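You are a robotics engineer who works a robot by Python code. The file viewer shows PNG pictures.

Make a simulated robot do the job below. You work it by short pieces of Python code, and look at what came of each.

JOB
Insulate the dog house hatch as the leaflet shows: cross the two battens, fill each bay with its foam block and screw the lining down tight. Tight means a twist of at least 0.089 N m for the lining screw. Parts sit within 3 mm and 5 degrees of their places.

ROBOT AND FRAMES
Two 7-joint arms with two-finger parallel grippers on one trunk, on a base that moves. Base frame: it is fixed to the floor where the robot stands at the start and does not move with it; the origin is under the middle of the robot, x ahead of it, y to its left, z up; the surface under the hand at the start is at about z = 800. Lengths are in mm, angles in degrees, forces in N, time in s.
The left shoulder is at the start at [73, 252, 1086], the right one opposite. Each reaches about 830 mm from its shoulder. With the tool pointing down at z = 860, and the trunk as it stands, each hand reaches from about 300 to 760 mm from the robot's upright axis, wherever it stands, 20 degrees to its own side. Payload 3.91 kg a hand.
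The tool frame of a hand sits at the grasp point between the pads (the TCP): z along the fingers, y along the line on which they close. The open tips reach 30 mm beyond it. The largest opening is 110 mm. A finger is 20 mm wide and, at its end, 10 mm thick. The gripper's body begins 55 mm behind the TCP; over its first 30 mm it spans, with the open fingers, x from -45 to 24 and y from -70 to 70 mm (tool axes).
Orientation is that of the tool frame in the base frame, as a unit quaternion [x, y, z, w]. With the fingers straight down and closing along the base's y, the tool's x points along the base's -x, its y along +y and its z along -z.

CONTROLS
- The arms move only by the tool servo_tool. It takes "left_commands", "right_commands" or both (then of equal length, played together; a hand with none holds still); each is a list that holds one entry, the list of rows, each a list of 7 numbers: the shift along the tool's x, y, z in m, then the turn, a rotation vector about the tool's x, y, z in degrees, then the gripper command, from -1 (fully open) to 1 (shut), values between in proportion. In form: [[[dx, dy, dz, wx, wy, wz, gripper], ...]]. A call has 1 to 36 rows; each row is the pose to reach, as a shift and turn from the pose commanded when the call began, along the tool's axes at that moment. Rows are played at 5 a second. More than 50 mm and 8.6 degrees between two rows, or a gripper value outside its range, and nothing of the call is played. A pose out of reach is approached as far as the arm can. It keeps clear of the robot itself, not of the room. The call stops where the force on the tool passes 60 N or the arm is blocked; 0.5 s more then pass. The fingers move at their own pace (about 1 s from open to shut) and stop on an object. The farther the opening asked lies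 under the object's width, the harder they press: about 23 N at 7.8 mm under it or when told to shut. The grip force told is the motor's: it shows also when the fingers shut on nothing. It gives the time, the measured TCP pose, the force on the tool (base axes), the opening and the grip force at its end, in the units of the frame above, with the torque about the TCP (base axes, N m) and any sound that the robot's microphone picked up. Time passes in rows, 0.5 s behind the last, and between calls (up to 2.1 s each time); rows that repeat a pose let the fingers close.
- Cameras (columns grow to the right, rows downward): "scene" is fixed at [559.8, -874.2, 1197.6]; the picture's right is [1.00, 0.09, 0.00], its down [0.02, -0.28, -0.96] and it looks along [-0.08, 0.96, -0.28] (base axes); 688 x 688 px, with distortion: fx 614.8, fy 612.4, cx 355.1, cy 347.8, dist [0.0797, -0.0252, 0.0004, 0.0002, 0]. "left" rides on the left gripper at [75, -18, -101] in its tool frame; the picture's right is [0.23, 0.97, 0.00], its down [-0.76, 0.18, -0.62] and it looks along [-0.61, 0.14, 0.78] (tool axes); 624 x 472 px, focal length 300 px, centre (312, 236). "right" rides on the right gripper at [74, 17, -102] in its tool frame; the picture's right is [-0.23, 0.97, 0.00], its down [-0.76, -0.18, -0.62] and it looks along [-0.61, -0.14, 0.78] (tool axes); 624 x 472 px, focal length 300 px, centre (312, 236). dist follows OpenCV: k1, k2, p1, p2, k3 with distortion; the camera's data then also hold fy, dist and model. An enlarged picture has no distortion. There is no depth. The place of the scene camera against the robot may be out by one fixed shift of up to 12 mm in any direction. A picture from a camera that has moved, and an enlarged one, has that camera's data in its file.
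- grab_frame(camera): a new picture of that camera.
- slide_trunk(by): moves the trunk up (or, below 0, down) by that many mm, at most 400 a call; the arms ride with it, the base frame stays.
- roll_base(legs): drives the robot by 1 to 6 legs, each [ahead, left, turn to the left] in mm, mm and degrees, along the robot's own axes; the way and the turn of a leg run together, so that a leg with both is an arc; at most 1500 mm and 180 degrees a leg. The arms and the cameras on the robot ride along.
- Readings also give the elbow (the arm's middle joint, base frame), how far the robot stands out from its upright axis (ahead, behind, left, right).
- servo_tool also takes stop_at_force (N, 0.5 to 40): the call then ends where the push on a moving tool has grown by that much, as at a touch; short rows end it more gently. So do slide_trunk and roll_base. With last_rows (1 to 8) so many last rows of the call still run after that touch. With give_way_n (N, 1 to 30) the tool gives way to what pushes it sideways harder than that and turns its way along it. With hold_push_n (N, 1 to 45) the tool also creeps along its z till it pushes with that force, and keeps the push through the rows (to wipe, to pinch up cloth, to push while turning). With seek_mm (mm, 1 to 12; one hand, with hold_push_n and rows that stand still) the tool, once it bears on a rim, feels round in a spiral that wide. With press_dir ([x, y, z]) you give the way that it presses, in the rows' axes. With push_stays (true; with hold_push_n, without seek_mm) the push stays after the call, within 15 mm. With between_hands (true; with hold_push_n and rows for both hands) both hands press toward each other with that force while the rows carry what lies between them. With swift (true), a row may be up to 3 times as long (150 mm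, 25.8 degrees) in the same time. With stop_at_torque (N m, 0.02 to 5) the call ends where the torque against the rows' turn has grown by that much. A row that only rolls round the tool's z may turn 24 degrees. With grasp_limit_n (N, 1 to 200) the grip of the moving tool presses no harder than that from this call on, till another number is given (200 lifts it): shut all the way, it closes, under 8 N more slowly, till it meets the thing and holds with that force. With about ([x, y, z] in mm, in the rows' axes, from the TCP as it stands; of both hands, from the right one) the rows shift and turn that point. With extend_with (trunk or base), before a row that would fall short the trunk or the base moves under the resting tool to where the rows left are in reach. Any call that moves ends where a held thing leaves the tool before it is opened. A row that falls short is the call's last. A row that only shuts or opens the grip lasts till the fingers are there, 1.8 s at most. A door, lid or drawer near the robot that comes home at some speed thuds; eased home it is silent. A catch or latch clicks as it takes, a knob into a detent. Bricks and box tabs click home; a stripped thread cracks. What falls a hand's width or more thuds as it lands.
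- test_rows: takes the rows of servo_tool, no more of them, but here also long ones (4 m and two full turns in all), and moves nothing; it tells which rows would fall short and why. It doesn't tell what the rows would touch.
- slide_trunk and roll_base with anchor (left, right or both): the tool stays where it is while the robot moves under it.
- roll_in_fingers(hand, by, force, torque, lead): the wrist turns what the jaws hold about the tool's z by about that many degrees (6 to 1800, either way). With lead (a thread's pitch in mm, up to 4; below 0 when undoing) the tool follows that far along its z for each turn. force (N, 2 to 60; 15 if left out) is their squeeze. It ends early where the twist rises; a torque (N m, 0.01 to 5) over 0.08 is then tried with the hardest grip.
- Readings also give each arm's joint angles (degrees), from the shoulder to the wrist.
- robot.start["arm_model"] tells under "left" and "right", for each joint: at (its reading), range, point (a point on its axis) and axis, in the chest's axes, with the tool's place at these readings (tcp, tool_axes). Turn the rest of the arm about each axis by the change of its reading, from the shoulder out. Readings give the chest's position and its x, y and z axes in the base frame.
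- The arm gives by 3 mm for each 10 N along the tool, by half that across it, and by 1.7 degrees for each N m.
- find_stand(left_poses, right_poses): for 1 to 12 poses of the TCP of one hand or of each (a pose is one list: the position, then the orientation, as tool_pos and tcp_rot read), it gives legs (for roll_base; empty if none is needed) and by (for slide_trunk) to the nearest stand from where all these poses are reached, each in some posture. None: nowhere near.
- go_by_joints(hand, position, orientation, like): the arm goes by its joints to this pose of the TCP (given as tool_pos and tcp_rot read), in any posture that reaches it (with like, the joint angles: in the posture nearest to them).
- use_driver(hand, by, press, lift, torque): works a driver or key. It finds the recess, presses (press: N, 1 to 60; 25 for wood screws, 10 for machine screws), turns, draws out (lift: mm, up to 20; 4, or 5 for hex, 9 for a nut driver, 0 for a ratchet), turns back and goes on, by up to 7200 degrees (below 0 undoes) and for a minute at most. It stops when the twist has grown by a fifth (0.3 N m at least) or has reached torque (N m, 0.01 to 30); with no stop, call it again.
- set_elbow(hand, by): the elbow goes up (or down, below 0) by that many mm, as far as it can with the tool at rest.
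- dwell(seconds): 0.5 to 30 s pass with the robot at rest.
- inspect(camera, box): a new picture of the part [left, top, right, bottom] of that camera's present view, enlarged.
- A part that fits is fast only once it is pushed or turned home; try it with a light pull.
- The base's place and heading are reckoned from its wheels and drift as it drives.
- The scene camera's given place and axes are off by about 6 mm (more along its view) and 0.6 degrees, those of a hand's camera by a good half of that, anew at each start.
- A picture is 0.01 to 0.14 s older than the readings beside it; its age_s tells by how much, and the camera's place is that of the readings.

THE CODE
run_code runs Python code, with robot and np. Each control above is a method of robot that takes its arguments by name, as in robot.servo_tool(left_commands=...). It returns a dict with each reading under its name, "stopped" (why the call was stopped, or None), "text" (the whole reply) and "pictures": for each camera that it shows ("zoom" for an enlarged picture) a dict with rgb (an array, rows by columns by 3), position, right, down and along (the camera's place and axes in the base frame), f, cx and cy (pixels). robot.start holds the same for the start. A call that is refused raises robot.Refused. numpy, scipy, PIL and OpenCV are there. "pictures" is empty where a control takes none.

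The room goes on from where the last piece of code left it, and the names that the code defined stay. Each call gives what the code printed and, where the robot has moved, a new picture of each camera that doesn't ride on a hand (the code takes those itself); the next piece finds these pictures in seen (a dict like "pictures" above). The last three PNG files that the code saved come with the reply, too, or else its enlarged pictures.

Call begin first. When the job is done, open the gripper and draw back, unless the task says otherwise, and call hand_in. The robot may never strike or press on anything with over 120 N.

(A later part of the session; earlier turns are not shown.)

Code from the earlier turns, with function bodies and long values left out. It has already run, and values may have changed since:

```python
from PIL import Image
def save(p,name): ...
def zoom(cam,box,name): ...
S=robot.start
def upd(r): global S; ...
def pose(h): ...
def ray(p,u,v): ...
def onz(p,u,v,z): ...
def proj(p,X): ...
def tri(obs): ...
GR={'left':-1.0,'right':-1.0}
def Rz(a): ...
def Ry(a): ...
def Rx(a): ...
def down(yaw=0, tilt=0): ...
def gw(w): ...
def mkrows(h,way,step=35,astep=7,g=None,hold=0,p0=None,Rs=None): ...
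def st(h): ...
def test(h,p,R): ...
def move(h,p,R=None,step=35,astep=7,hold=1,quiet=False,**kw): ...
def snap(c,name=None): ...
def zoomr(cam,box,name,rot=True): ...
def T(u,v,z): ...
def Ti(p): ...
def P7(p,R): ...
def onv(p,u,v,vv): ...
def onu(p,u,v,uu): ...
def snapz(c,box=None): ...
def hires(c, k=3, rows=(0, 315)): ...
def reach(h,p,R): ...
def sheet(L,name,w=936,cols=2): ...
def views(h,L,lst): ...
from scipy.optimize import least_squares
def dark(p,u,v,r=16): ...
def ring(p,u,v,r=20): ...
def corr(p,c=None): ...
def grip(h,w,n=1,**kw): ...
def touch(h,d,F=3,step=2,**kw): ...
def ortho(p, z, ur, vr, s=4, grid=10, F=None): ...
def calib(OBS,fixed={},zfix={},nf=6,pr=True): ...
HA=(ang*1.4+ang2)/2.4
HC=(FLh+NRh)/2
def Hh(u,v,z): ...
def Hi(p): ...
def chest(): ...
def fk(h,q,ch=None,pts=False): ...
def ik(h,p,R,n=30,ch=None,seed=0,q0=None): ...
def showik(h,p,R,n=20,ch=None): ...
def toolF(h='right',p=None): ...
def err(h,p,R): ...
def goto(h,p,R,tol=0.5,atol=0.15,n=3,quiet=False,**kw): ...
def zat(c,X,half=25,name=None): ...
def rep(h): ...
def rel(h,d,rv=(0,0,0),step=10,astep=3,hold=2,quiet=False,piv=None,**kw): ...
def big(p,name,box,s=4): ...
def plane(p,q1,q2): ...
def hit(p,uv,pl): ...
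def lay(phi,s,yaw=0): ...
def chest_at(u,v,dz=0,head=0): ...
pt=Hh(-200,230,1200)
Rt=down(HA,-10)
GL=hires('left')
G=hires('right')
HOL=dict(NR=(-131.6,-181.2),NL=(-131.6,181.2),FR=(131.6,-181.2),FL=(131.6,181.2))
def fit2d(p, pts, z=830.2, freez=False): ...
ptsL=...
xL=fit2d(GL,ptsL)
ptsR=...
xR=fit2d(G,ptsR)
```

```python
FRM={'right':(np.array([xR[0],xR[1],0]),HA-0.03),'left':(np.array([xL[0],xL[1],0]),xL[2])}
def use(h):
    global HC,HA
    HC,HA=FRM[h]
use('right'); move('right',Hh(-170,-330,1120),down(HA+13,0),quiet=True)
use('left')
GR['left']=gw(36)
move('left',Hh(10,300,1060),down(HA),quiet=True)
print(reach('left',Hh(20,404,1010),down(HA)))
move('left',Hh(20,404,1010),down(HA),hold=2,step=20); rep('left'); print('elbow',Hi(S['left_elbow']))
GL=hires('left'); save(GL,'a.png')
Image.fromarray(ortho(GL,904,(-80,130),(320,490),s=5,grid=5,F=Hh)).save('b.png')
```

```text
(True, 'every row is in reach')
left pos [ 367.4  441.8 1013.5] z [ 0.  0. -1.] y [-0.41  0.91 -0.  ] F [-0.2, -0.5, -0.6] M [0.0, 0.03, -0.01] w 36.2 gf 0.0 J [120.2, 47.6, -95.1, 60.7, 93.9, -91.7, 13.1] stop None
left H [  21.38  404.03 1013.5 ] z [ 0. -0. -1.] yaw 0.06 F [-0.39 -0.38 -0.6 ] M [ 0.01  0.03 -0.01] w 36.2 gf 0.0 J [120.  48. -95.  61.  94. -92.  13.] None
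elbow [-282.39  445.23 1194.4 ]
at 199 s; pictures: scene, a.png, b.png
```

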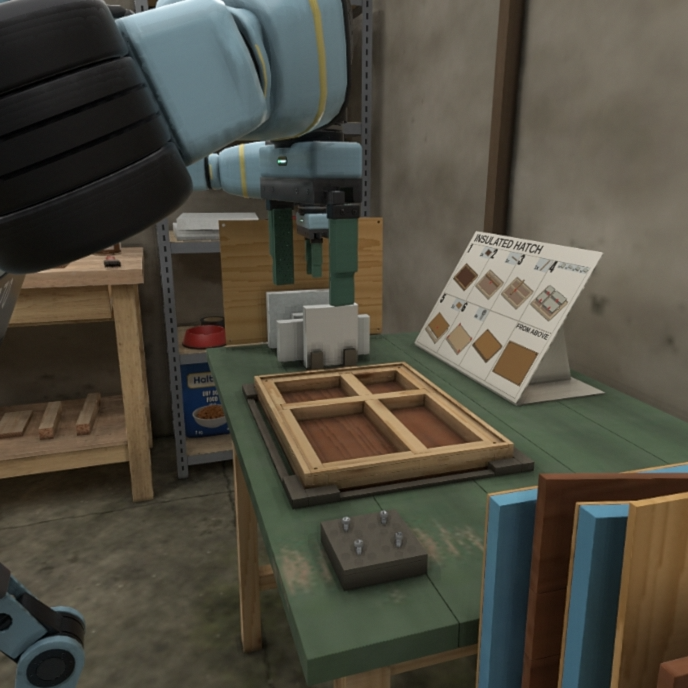

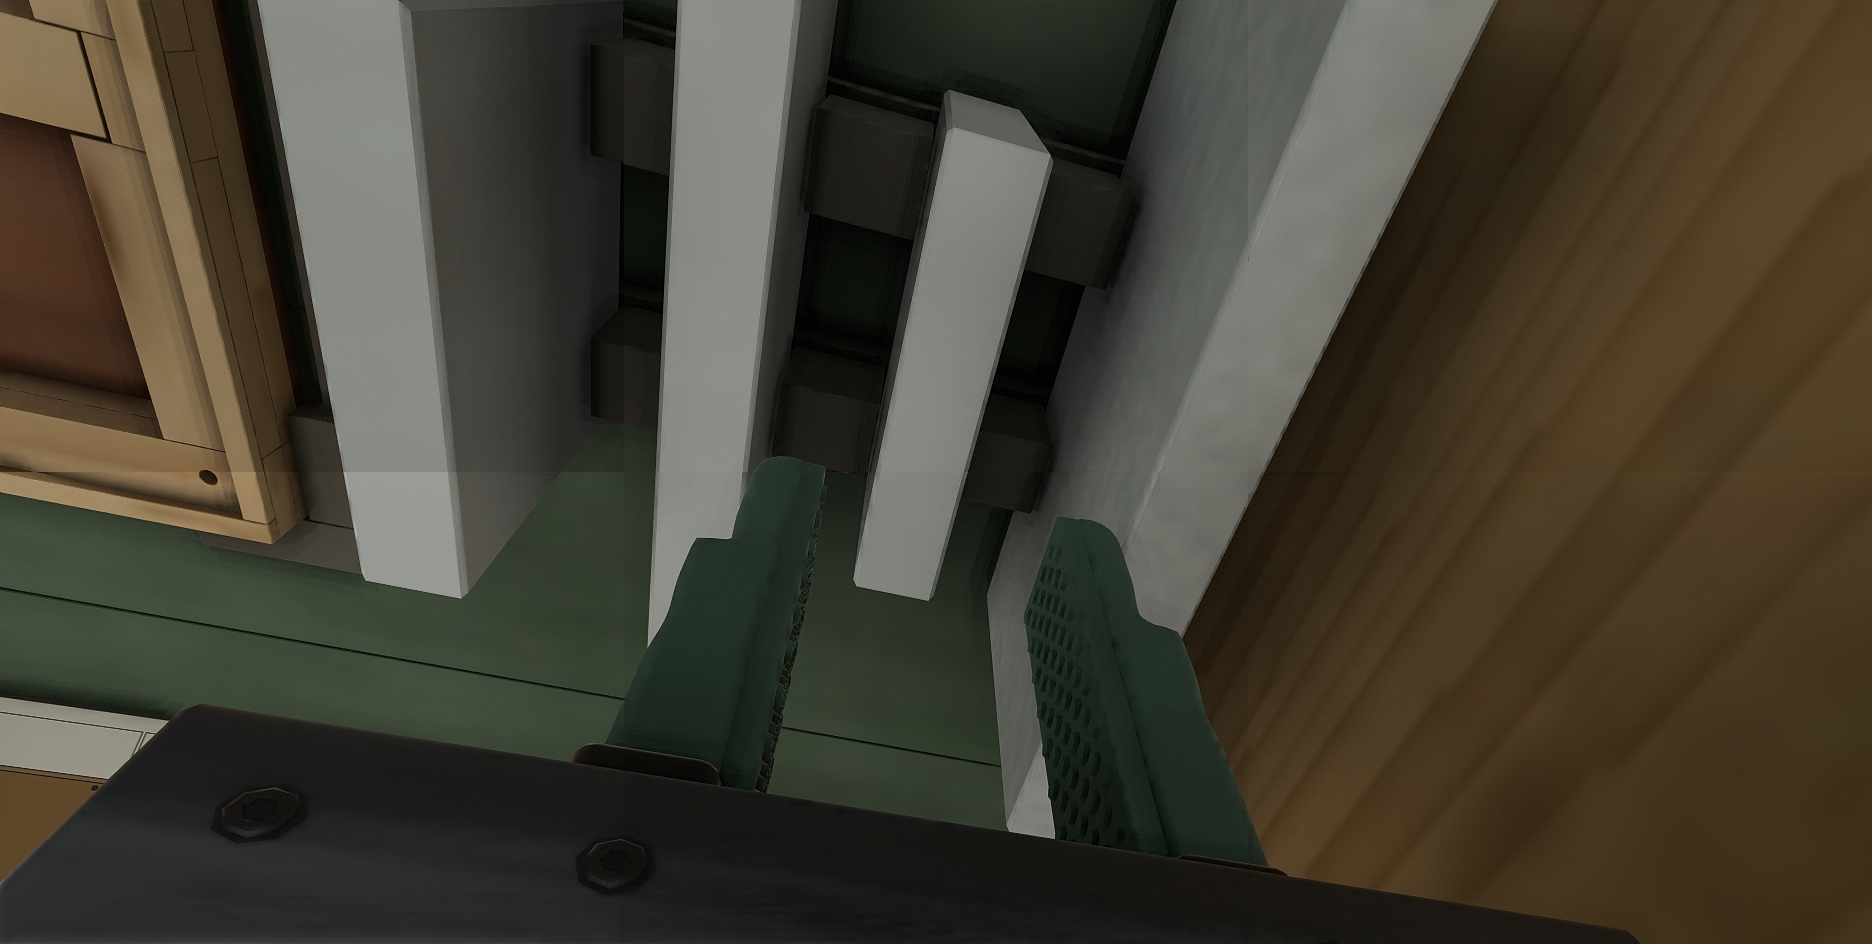

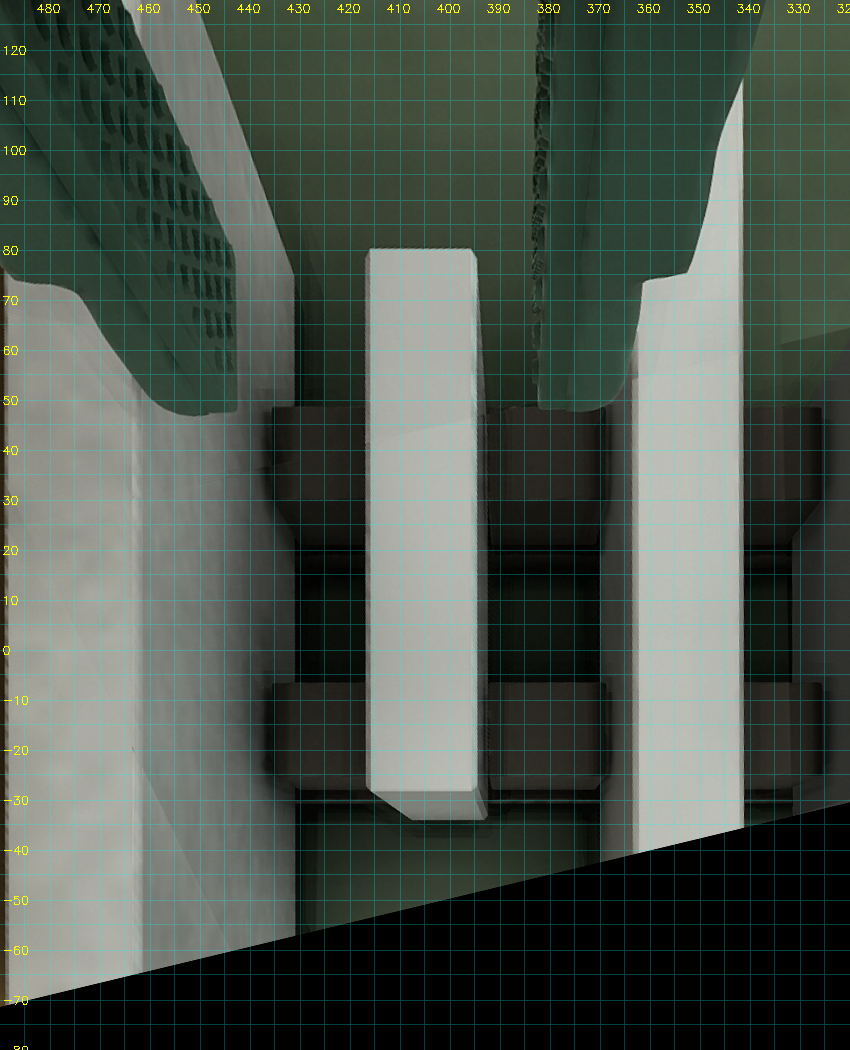

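```python
goto('left',Hh(26,405.3,950),down(HA),step=15,n=1)
goto('left',Hh(26,405.3,914),down(HA),step=5,n=1,stop_at_force=4)
print('elbow',Hi(S['left_elbow']))
grip('left',-1,4,grasp_limit_n=12); rep('left')
gC=Hi(pose('left')[0])
rel('left',[0,0,45],step=6,stop_at_force=6)
GL=hires('left'); save(GL,'a.png')
```

```text
left H [ 27.27 404.49 951.  ] err [-1.27  0.81 -1.  ] [ 0.02  0.11 -0.06] F [-1.08  0.04 -0.1 ] M [-0.   -0.03  0.01] w 36.2 J [113.  47. -94.  59.  92. -86.  12.] None
left H [ 26.35 405.88 915.1 ] err [-0.35 -0.58 -1.1 ] [-0.18 -0.31 -0.06] F [-0.31  0.03  0.8 ] M [0.02 0.02 0.02] w 36.2 J [110.  45. -96.  56.  92. -82.  11.] None
elbow [-274.86  432.83 1149.  ]
left pos [371.1 445.5 915. ] z [-0.01  0.   -1.  ] y [-0.4   0.92  0.01] F [1.1, -0.5, 0.1] M [-0.02, 0.02, 0.01] w 22.6 gf 11.3 J [109.5, 45.3, -95.5, 56.2, 92.2, -81.9, 10.7] stop None
left H [ 26.26 405.92 915.  ] z [-0.01  0.01 -1.  ] yaw -0.30 F [ 0.8 -0.9  0.1] M [-0.01  0.03  0.01] w 22.6 gf 11.3 J [110.  45. -96.  56.  92. -82.  11.] None
left H [ 27.01 404.16 959.7 ] z [-0.01  0.01 -1.  ] yaw -0.30 F [ 0.19 -0.3  -0.1 ] M [0.01 0.01 0.01] w 22.6 gf 10.6 J [113.  46. -94.  58.  92. -87.  11.] None
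at 208 s; pictures: scene, a.png
```

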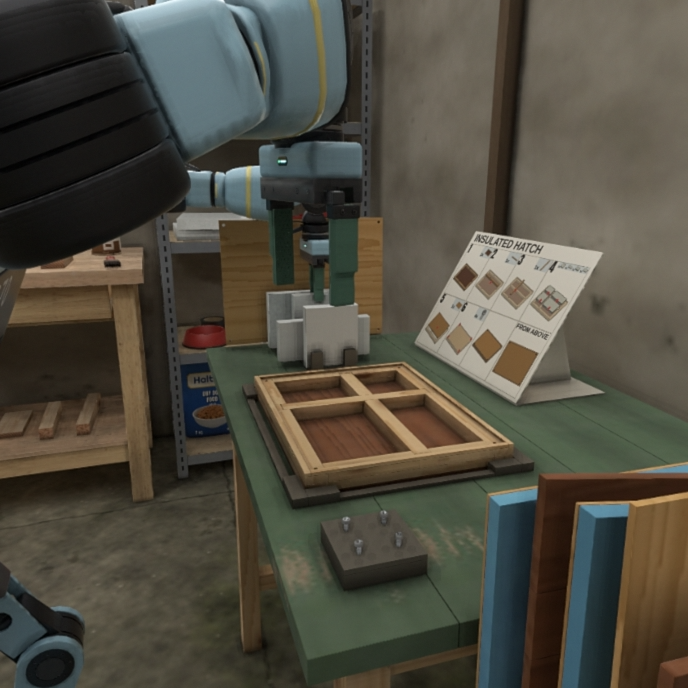

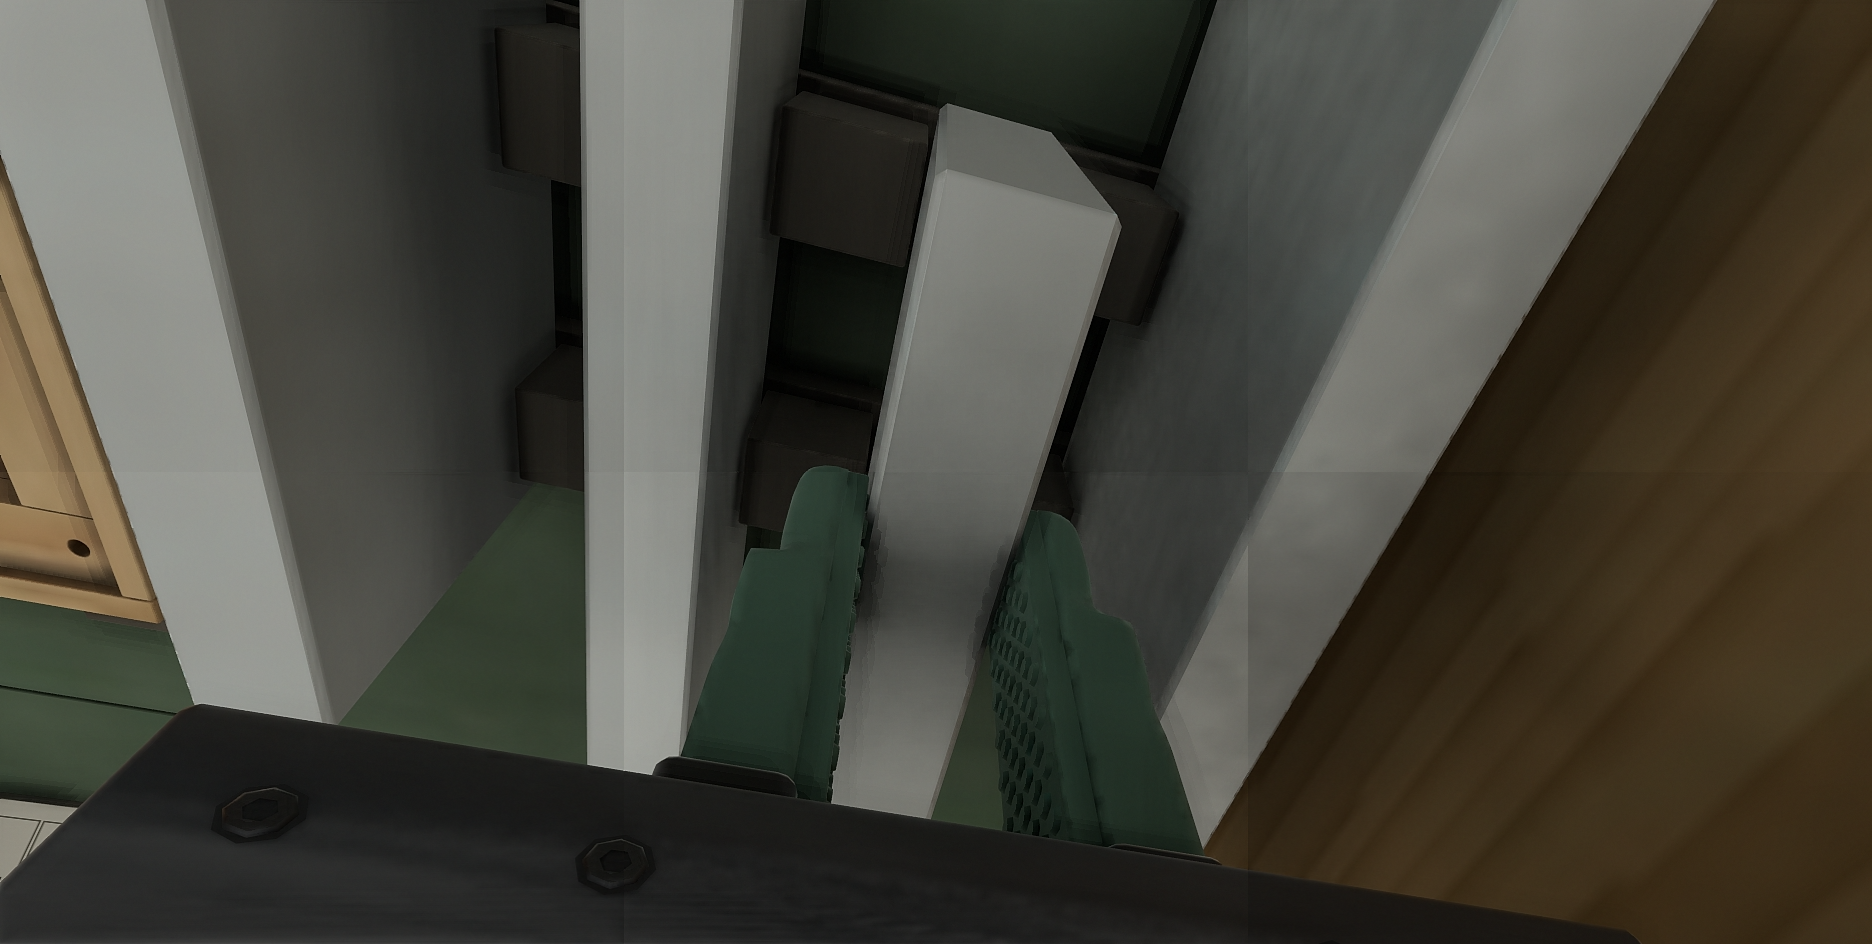

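```python
def intool(p,uv,ax,val):
    q=corr(p); o,d=ray(q,*uv); o=p['tR'].T@(o-p['tp']); d=p['tR'].T@d
    return o+d*(val-o[ax])/d[ax]
print([intool(GL,uv,2,11) for uv in [(946,170),(1117,214)]],[intool(GL,uv,2,95) for uv in [(945,103),(1052,131)]])
def laypose(L,zt,xo,uwall,vc,phi,gap=2.5,up=0,s=1,t=23,zf=806):
    R=lay(phi,s); c,sn=np.cos(np.radians(phi)),np.sin(np.radians(phi))
    fb=np.array([uwall-gap-t*sn,vc,zf+up])  # far bottom edge
    tcp=fb+t/2*np.array([sn,0,c])-(zt+L)*np.array([c,0,-sn])-np.array([0,s*xo,0])
    return Hh(*tcp),R
rel('left',[0,0,110],step=25)
move('left',Hh(0,160,1060),down(HA-45),quiet=True); rep('left')
pC,RC=laypose(84,11,0,120,113.5,30,up=60); print(Hi(pC))
print(reach('left',Hh(0,120,1020),down(HA-90)))
move('left',Hh(0,120,1020),down(HA-90),quiet=True); rep('left')
print(reach('left',pC,RC))
```

```text
[array([ 55.64, -11.92,  11.  ]), array([55.91,  7.68, 11.  ])] [array([ 55.19, -11.02,  95.  ]), array([55.57,  9.3 , 95.  ])]
left H [  27.09  405.33 1070.3 ] z [-0.01  0.   -1.  ] yaw -0.30 F [-0.02  0.45 -0.8 ] M [-0.02  0.01 -0.01] w 22.6 gf 10.7 J [124.  44. -92.  55.  93. -99.  10.] None
left H [   0.94  162.59 1058.9 ] z [ 0.  0. -1.] yaw -44.82 F [ 1.16 -0.84 -0.1 ] M [-0.01  0.02  0.02] w 22.6 gf 10.5 J [124.  31. -92.  76.  98. -95.   2.] None
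[ 29.48 113.5  923.46]
(True, 'every row is in reach')
left H [   1.17  117.33 1019.8 ] z [-0.  0. -1.] yaw -90.01 F [-0.62 -0.16 -0.5 ] M [-0.   -0.01 -0.03] w 22.6 gf 10.3 J [120.  26. -92.  76.  95. -92. -40.] None
(True, 'every row is in reach')
at 213 s; pictures: scene
```

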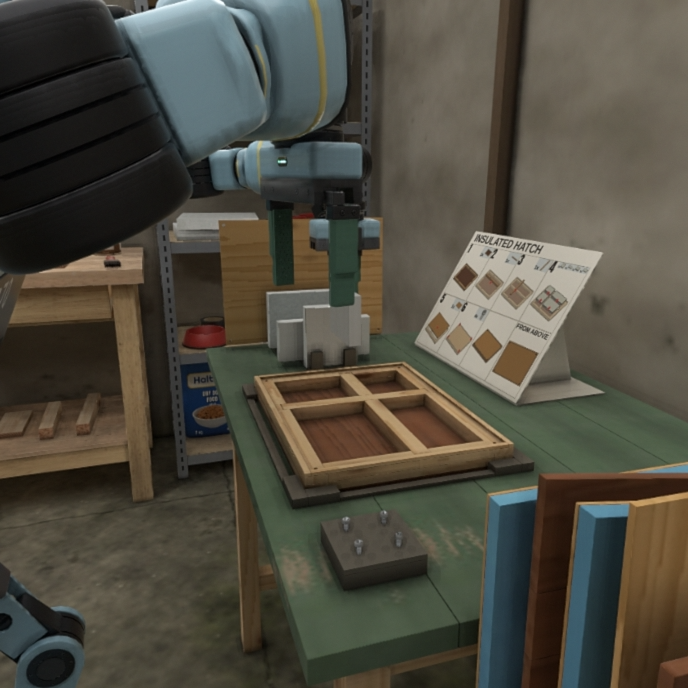

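```python
move('left',pC+[0,0,20],RC,quiet=True,astep=5); rep('left'); print('elbow',Hi(S['left_elbow']))
pC,RC=laypose(84,11,1,120,113.5,30,up=30)
goto('left',pC,RC,n=1,step=10,stop_at_force=4)
GL=hires('left'); save(GL,'a.png')
zs=snapz('scene',[280,290,450,460]); save(zs,'b.png')
```

```text
left H [ 28.72 113.14 943.8 ] z [ 0.87 -0.01 -0.5 ] yaw -90.26 F [-0.3   0.57 -0.2 ] M [0.01 0.02 0.01] w 22.6 gf 11.2 J [ 106.   36. -104.  108.   15.  -68.    6.] None
elbow [-244.88  390.83 1126.4 ]
left H [ 30.81 111.67 894.6 ] err [-1.33  0.83 -1.14] [-0.04 -0.37 -0.56] F [0.6  0.61 0.2 ] M [-0.02  0.06  0.  ] w 22.6 J [ 101.   33. -106.  102.   10.  -67.    9.] None
at 220 s; pictures: scene, a.png, b.png
```

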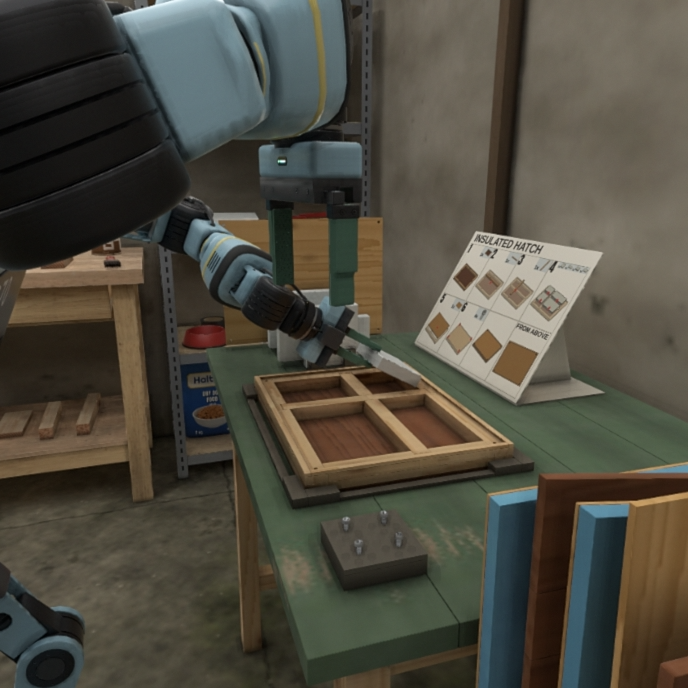

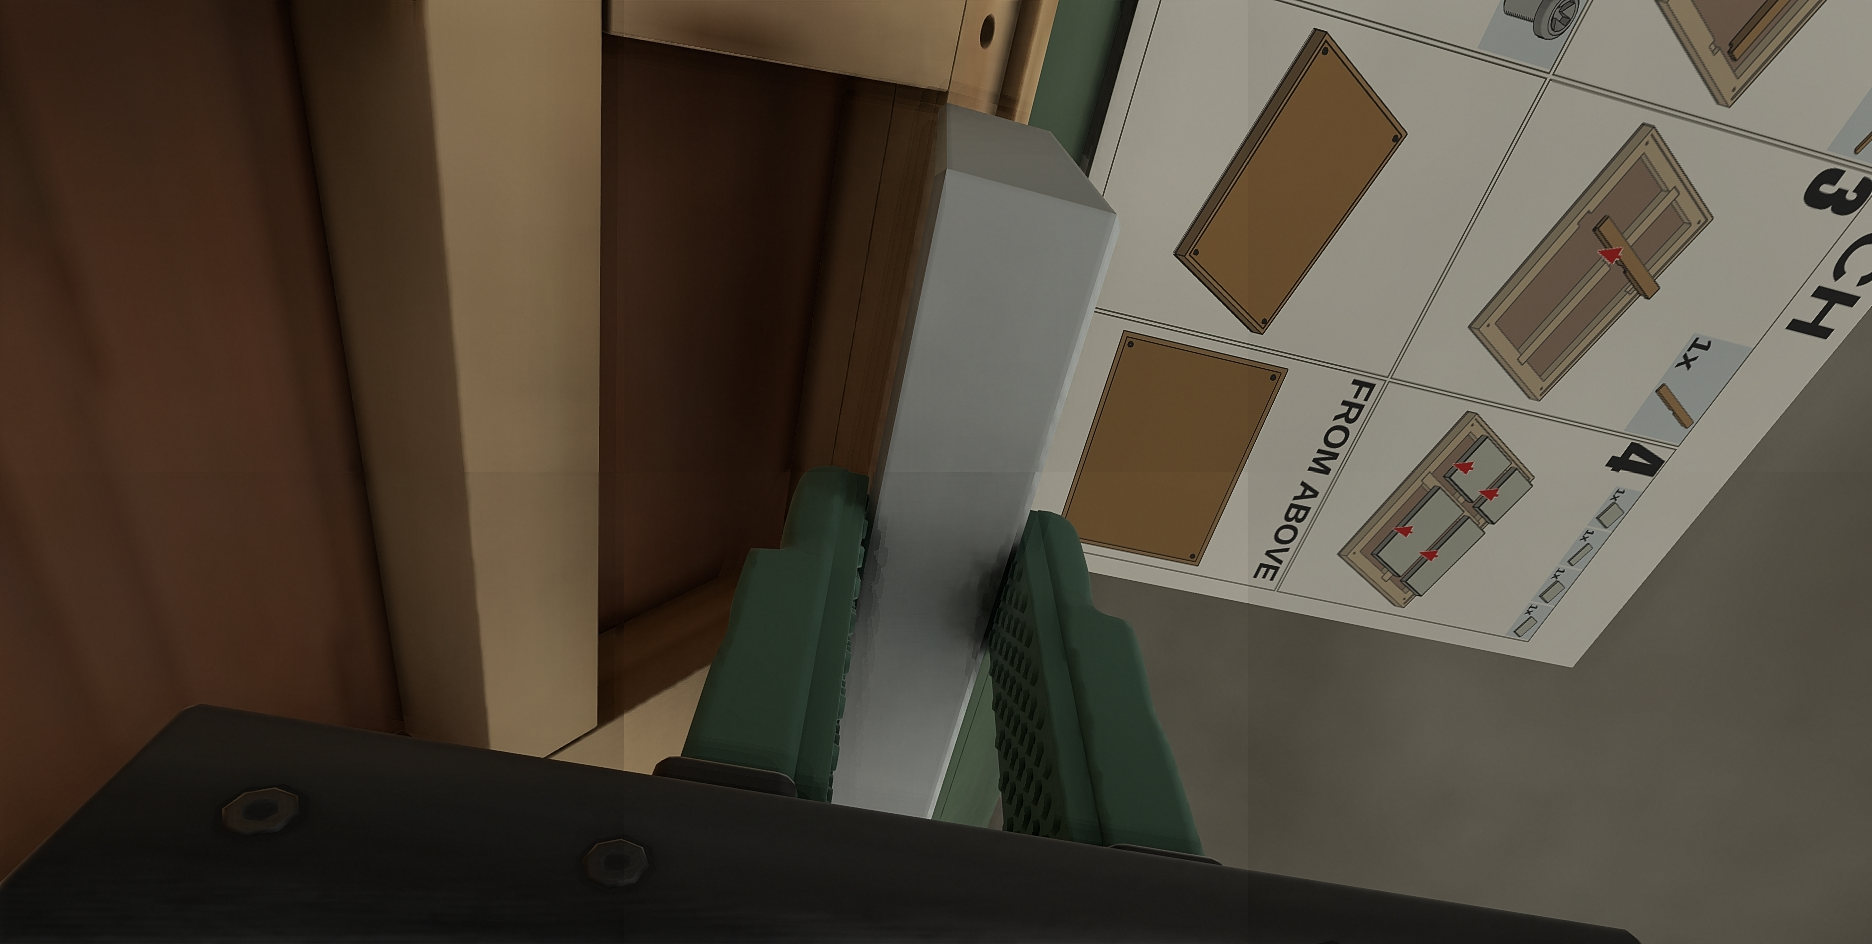

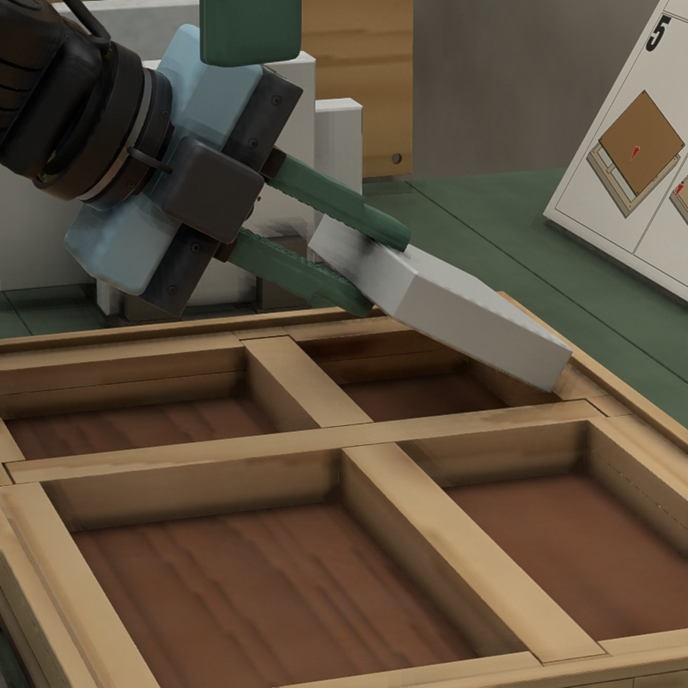

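```python
l=corr(GL)
print('bay',[Hi(onz(l,*uv,830.2)) for uv in [(948,92),(604,33),(597,726),dark(GL,987,31)]])
print('blk',[Hi(GL['tp']+GL['tR']@intool(GL,uv,2,95)) for uv in [(945,103),(1052,131)]])
use('right')
po,Ro=Hh(40,-110,1010),down(HA+65,-8)
print(reach('right',po,Ro)); showik('right',po,Ro,8)
use('left')
```

```text
bay [array([115.94, 167.99, 830.2 ]), array([ 28.62, 168.57, 830.2 ]), array([ 28.51,  57.8 , 830.2 ]), array([126.64, 178.67, 830.2 ])]
blk [array([105.77, 166.92, 835.58]), array([116.18, 167.34, 853.34])]
(False, 'right hand would fall short: row 5, 6, 7 (row 5: joint 7 at its end (1 is at the shoulder); short by 3.0 mm and 1.0 degrees; another posture of the arm reaches the last pose; with extend_with the robot looks for a place from which the rows are in reach)')
[ 135.    9. -128.   63.  -50.   65.  155.] margin 17 elbow [-210. -313. 1275.] wrist [  29. -134. 1198.]
[111.  15. -79.  63. -94.  90. 164.] margin 8 elbow [-196. -342. 1160.] wrist [  29. -134. 1198.]
at 220 s; pictures: scene
```

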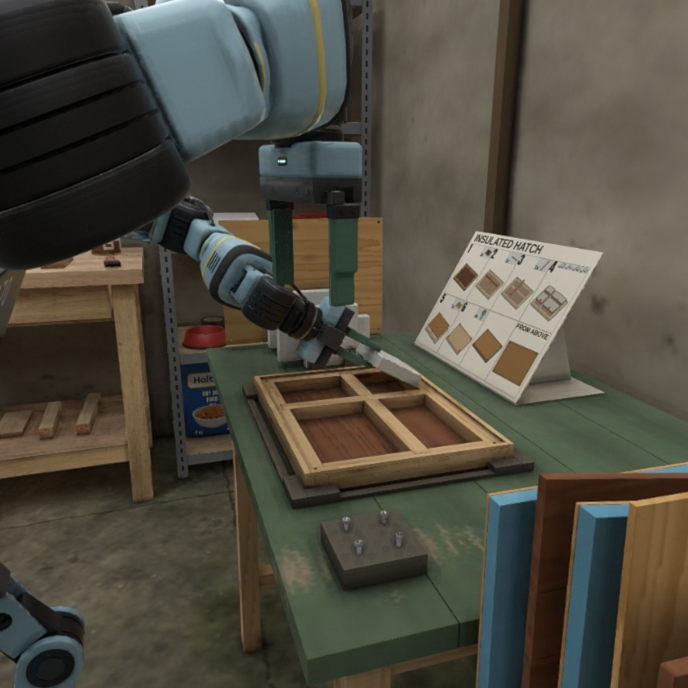

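```python
rel('left',[-0.5,-1.2,0],[0,0,-0.3])
r=rel('left',[0,0,-36],step=1.1,stop_at_force=2.5)
GL=hires('left'); save(GL,'a.png')
zs=snapz('scene',[310,320,430,440]); save(zs,'b.png')
```

```text
left H [ 28.37 110.12 894.6 ] z [ 0.86 -0.   -0.51] yaw -90.04 F [ 1.62 -1.04  0.  ] M [-0.02 -0.    0.03] w 22.6 gf 10.2 J [ 101.   34. -106.  103.   10.  -66.    9.] None
  >> ["stopped in row 7 (left hand): the force on the tool changed by as much as was asked; the commanded pose now lies on the row's line, as far along as the tool got"]
left H [ 28.8  110.59 889.8 ] z [ 0.86  0.   -0.5 ] yaw -89.92 F [-0.11  0.49  1.2 ] M [-0.   -0.03  0.  ] w 22.6 gf 10.8 J [ 100.   33. -106.  102.    9.  -66.   10.] stopped in row 7 (left hand): the force on the tool changed by as much as was asked; the commanded pose now lies on the row's line, as far along as the tool got
at 222 s; pictures: scene, a.png, b.png
```

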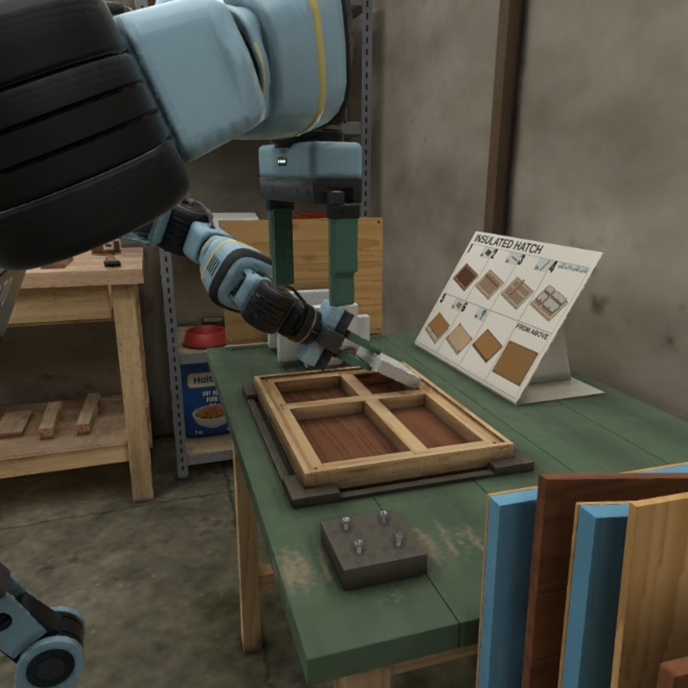

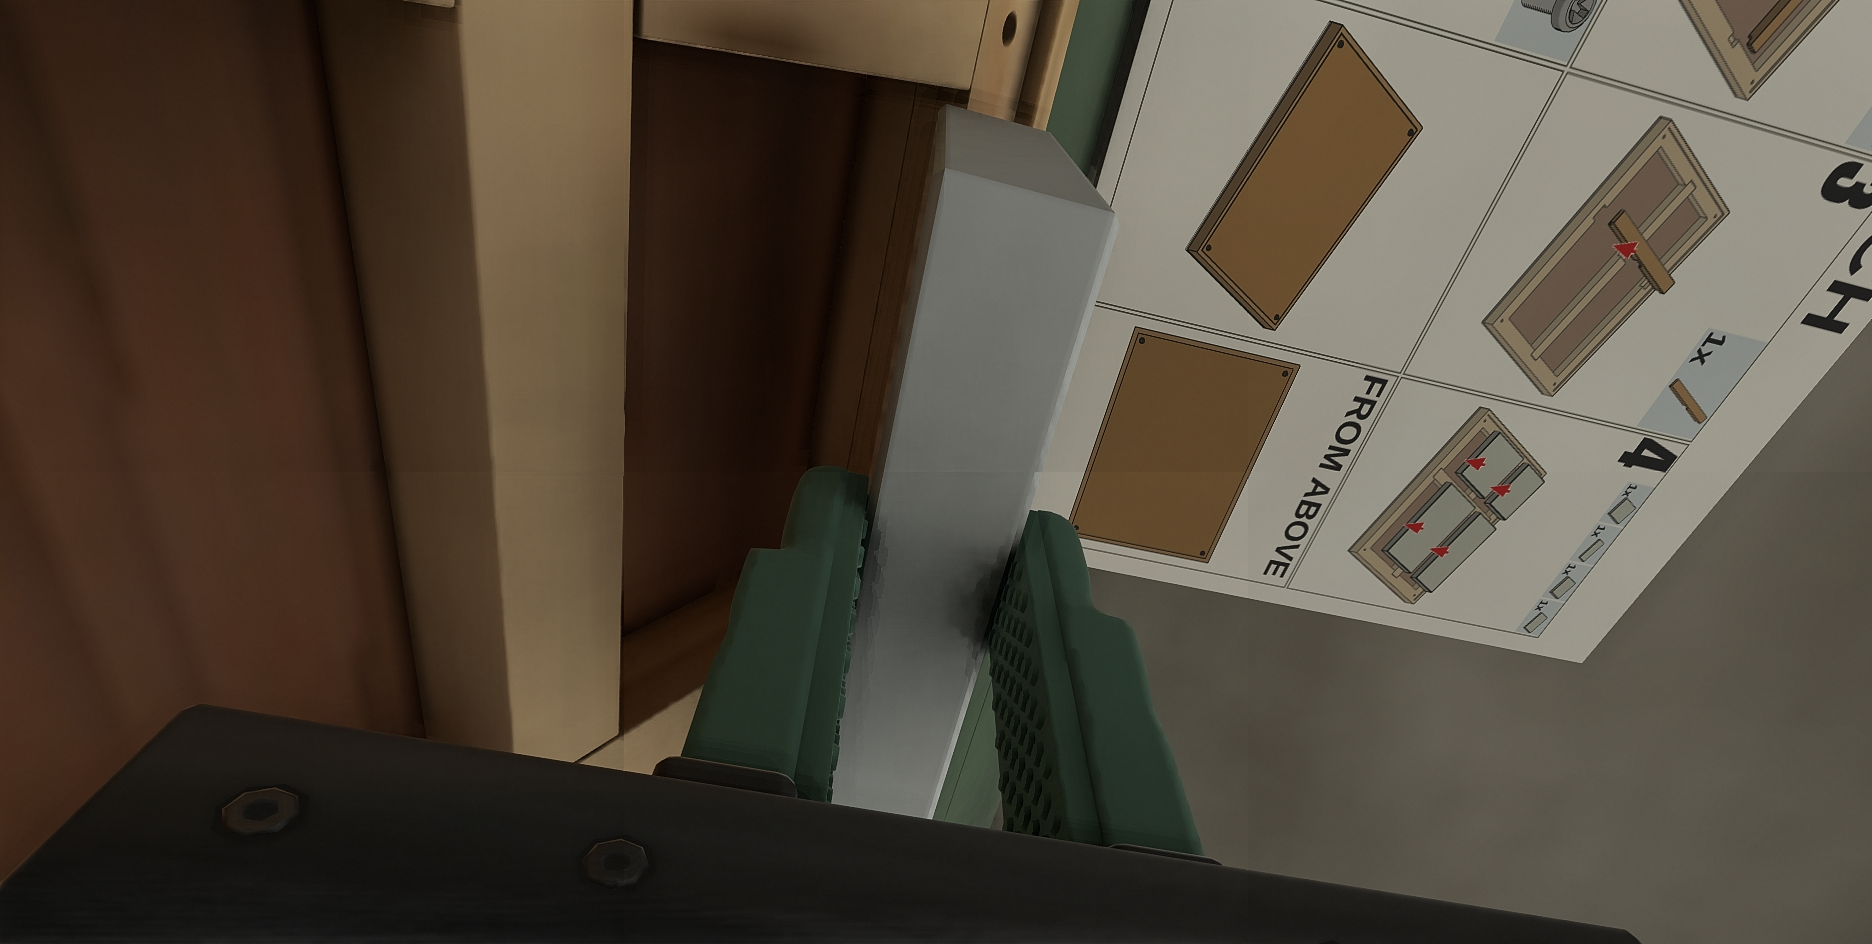

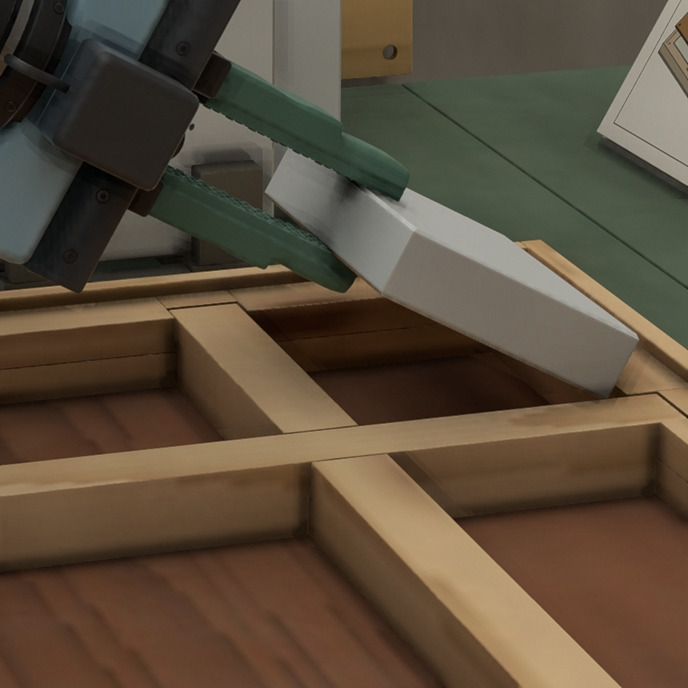

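```python
l=corr(GL)
for z in (828,830.2): print('bay',[Hi(onz(l,*uv,z)) for uv in [(969,89),(633,37),(619,733)]])
print('blk',[Hi(GL['tp']+GL['tR']@intool(GL,uv,2,95)) for uv in [(945,104),(1048,131)]])
rel('left',[0,1.8,1.5])
r=rel('left',[0,0,-32],step=1.0,stop_at_force=2.5)
GL=hires('left'); save(GL,'a.png')
zs=snapz('scene',[310,320,430,440]); save(zs,'b.png')
```

```text
bay [array([119.42, 168.44, 828.  ]), array([ 30. , 168.6, 828. ]), array([ 30.62,  55.08, 828.  ])]
bay [array([115.14, 168.73, 830.2 ]), array([ 27.73, 168.88, 830.2 ]), array([ 28.34,  57.92, 830.2 ])]
blk [array([104.6 , 166.07, 831.44]), array([114.52, 166.44, 848.53])]
left H [ 29.83 112.43 889.5 ] z [ 0.86  0.   -0.5 ] yaw -89.89 F [-0.1  -0.72 -0.7 ] M [-0.01  0.01  0.01] w 22.6 gf 10.9 J [ 101.   34. -106.  102.    9.  -66.    9.] None
  >> ["stopped in row 18 (left hand): the force on the tool changed by as much as was asked; the commanded pose now lies on the row's line, as far along as the tool got"]
left H [ 27.94 112.61 876.7 ] z [ 0.86  0.   -0.5 ] yaw -89.89 F [-0.46 -0.78 -0.4 ] M [ 0.02  0.01 -0.02] w 22.6 gf 10.7 J [  99.   33. -106.  101.    7.  -65.   10.] stopped in row 18 (left hand): the force on the tool changed by as much as was asked; the commanded pose now lies on the row's line, as far along as the tool got
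at 227 s; pictures: scene, a.png, b.png
```

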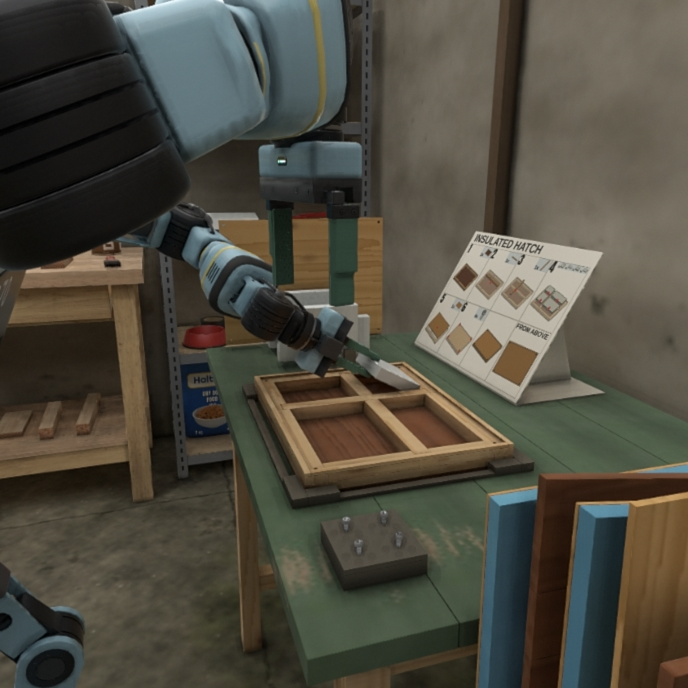

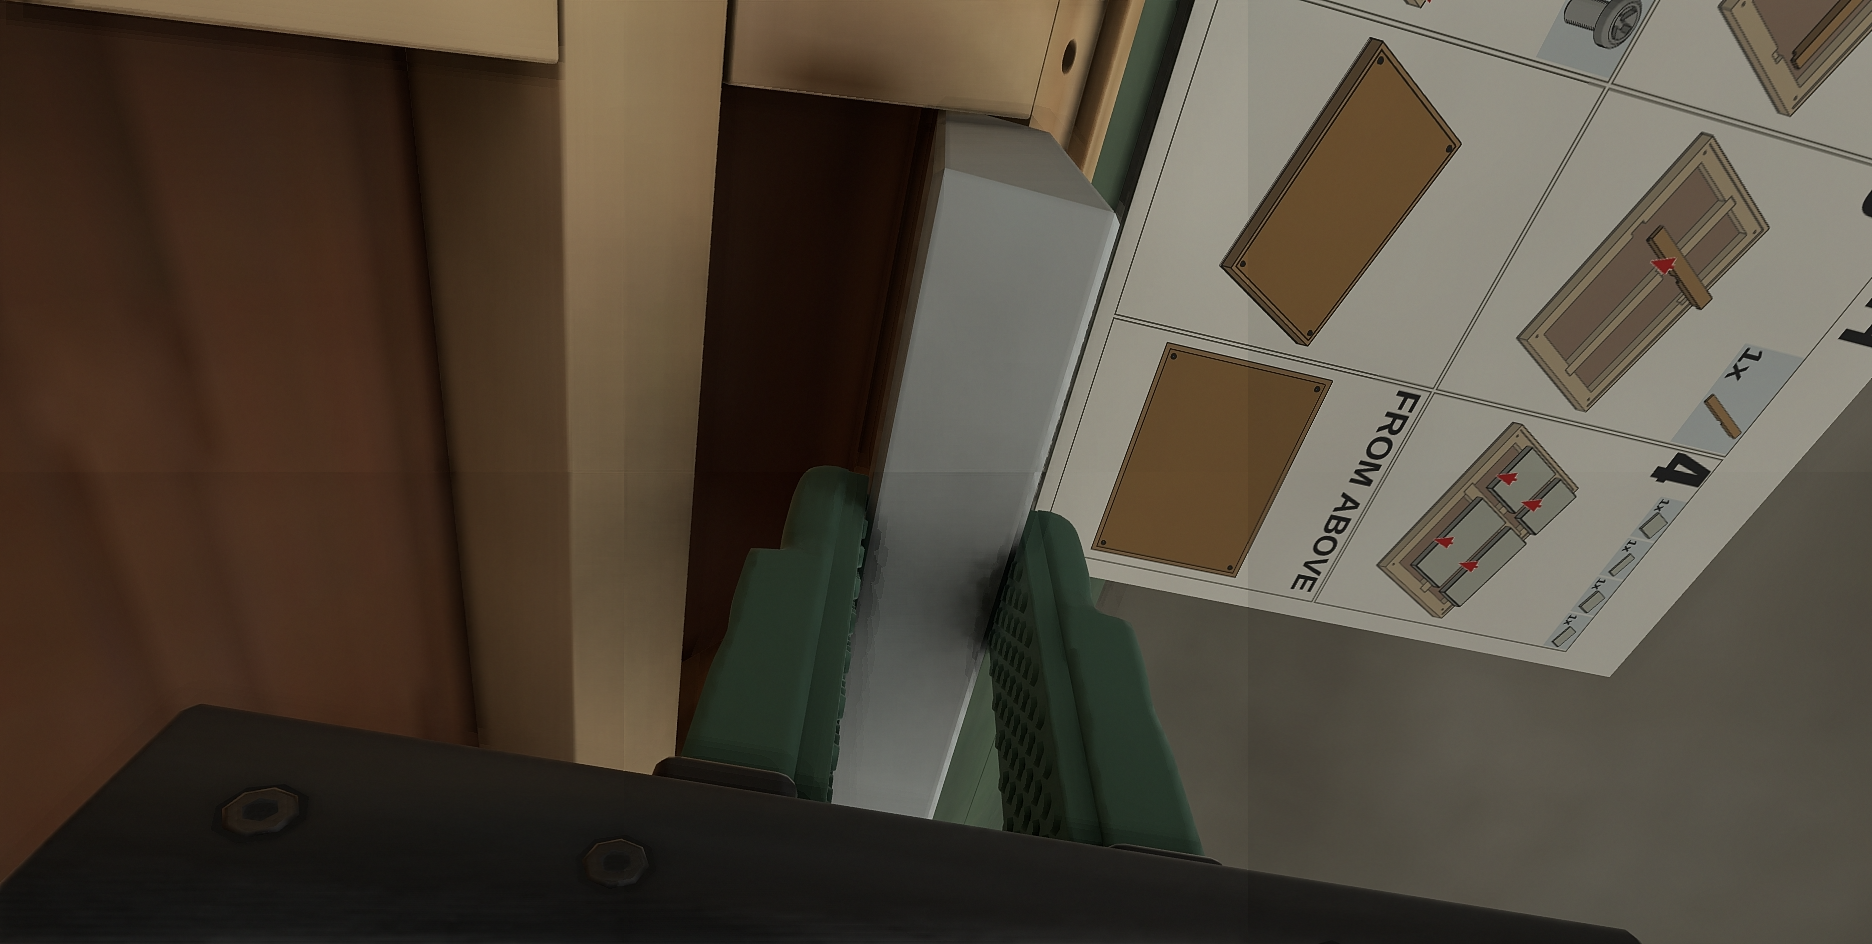

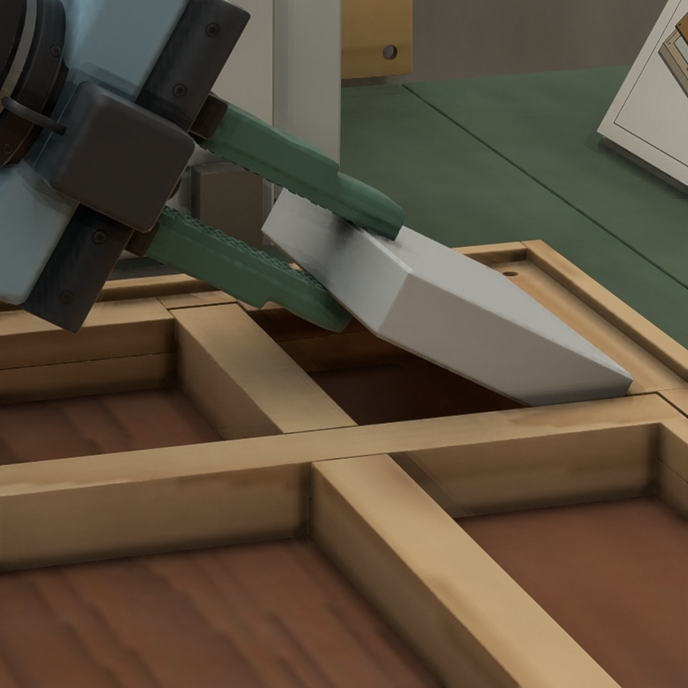

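```python
rel('left',[-1.5,0,0])
r=rel('left',[0,0,-18],step=0.8,stop_at_force=3)
GL=hires('left'); save(GL,'a.png')
zs=snapz('scene',[310,320,430,440]); save(zs,'b.png')
```

```text
left H [ 28.03 112.57 876.9 ] z [ 0.86  0.   -0.5 ] yaw -89.89 F [ 0.7   0.35 -0.8 ] M [-0.03  0.   -0.01] w 22.6 gf 10.6 J [  99.   33. -106.  101.    7.  -65.   10.] None
  >> ["stopped in row 5 (left hand): the force on the tool changed by as much as was asked; the commanded pose now lies on the row's line, as far along as the tool got"]
left H [ 27.04 112.79 873.7 ] z [ 0.86  0.   -0.5 ] yaw -89.89 F [0.36 0.06 0.2 ] M [-0.04  0.03  0.03] w 22.6 gf 10.5 J [  99.   33. -106.  101.    7.  -66.   10.] stopped in row 5 (left hand): the force on the tool changed by as much as was asked; the commanded pose now lies on the row's line, as far along as the tool got
at 229 s; pictures: scene, a.png, b.png
```

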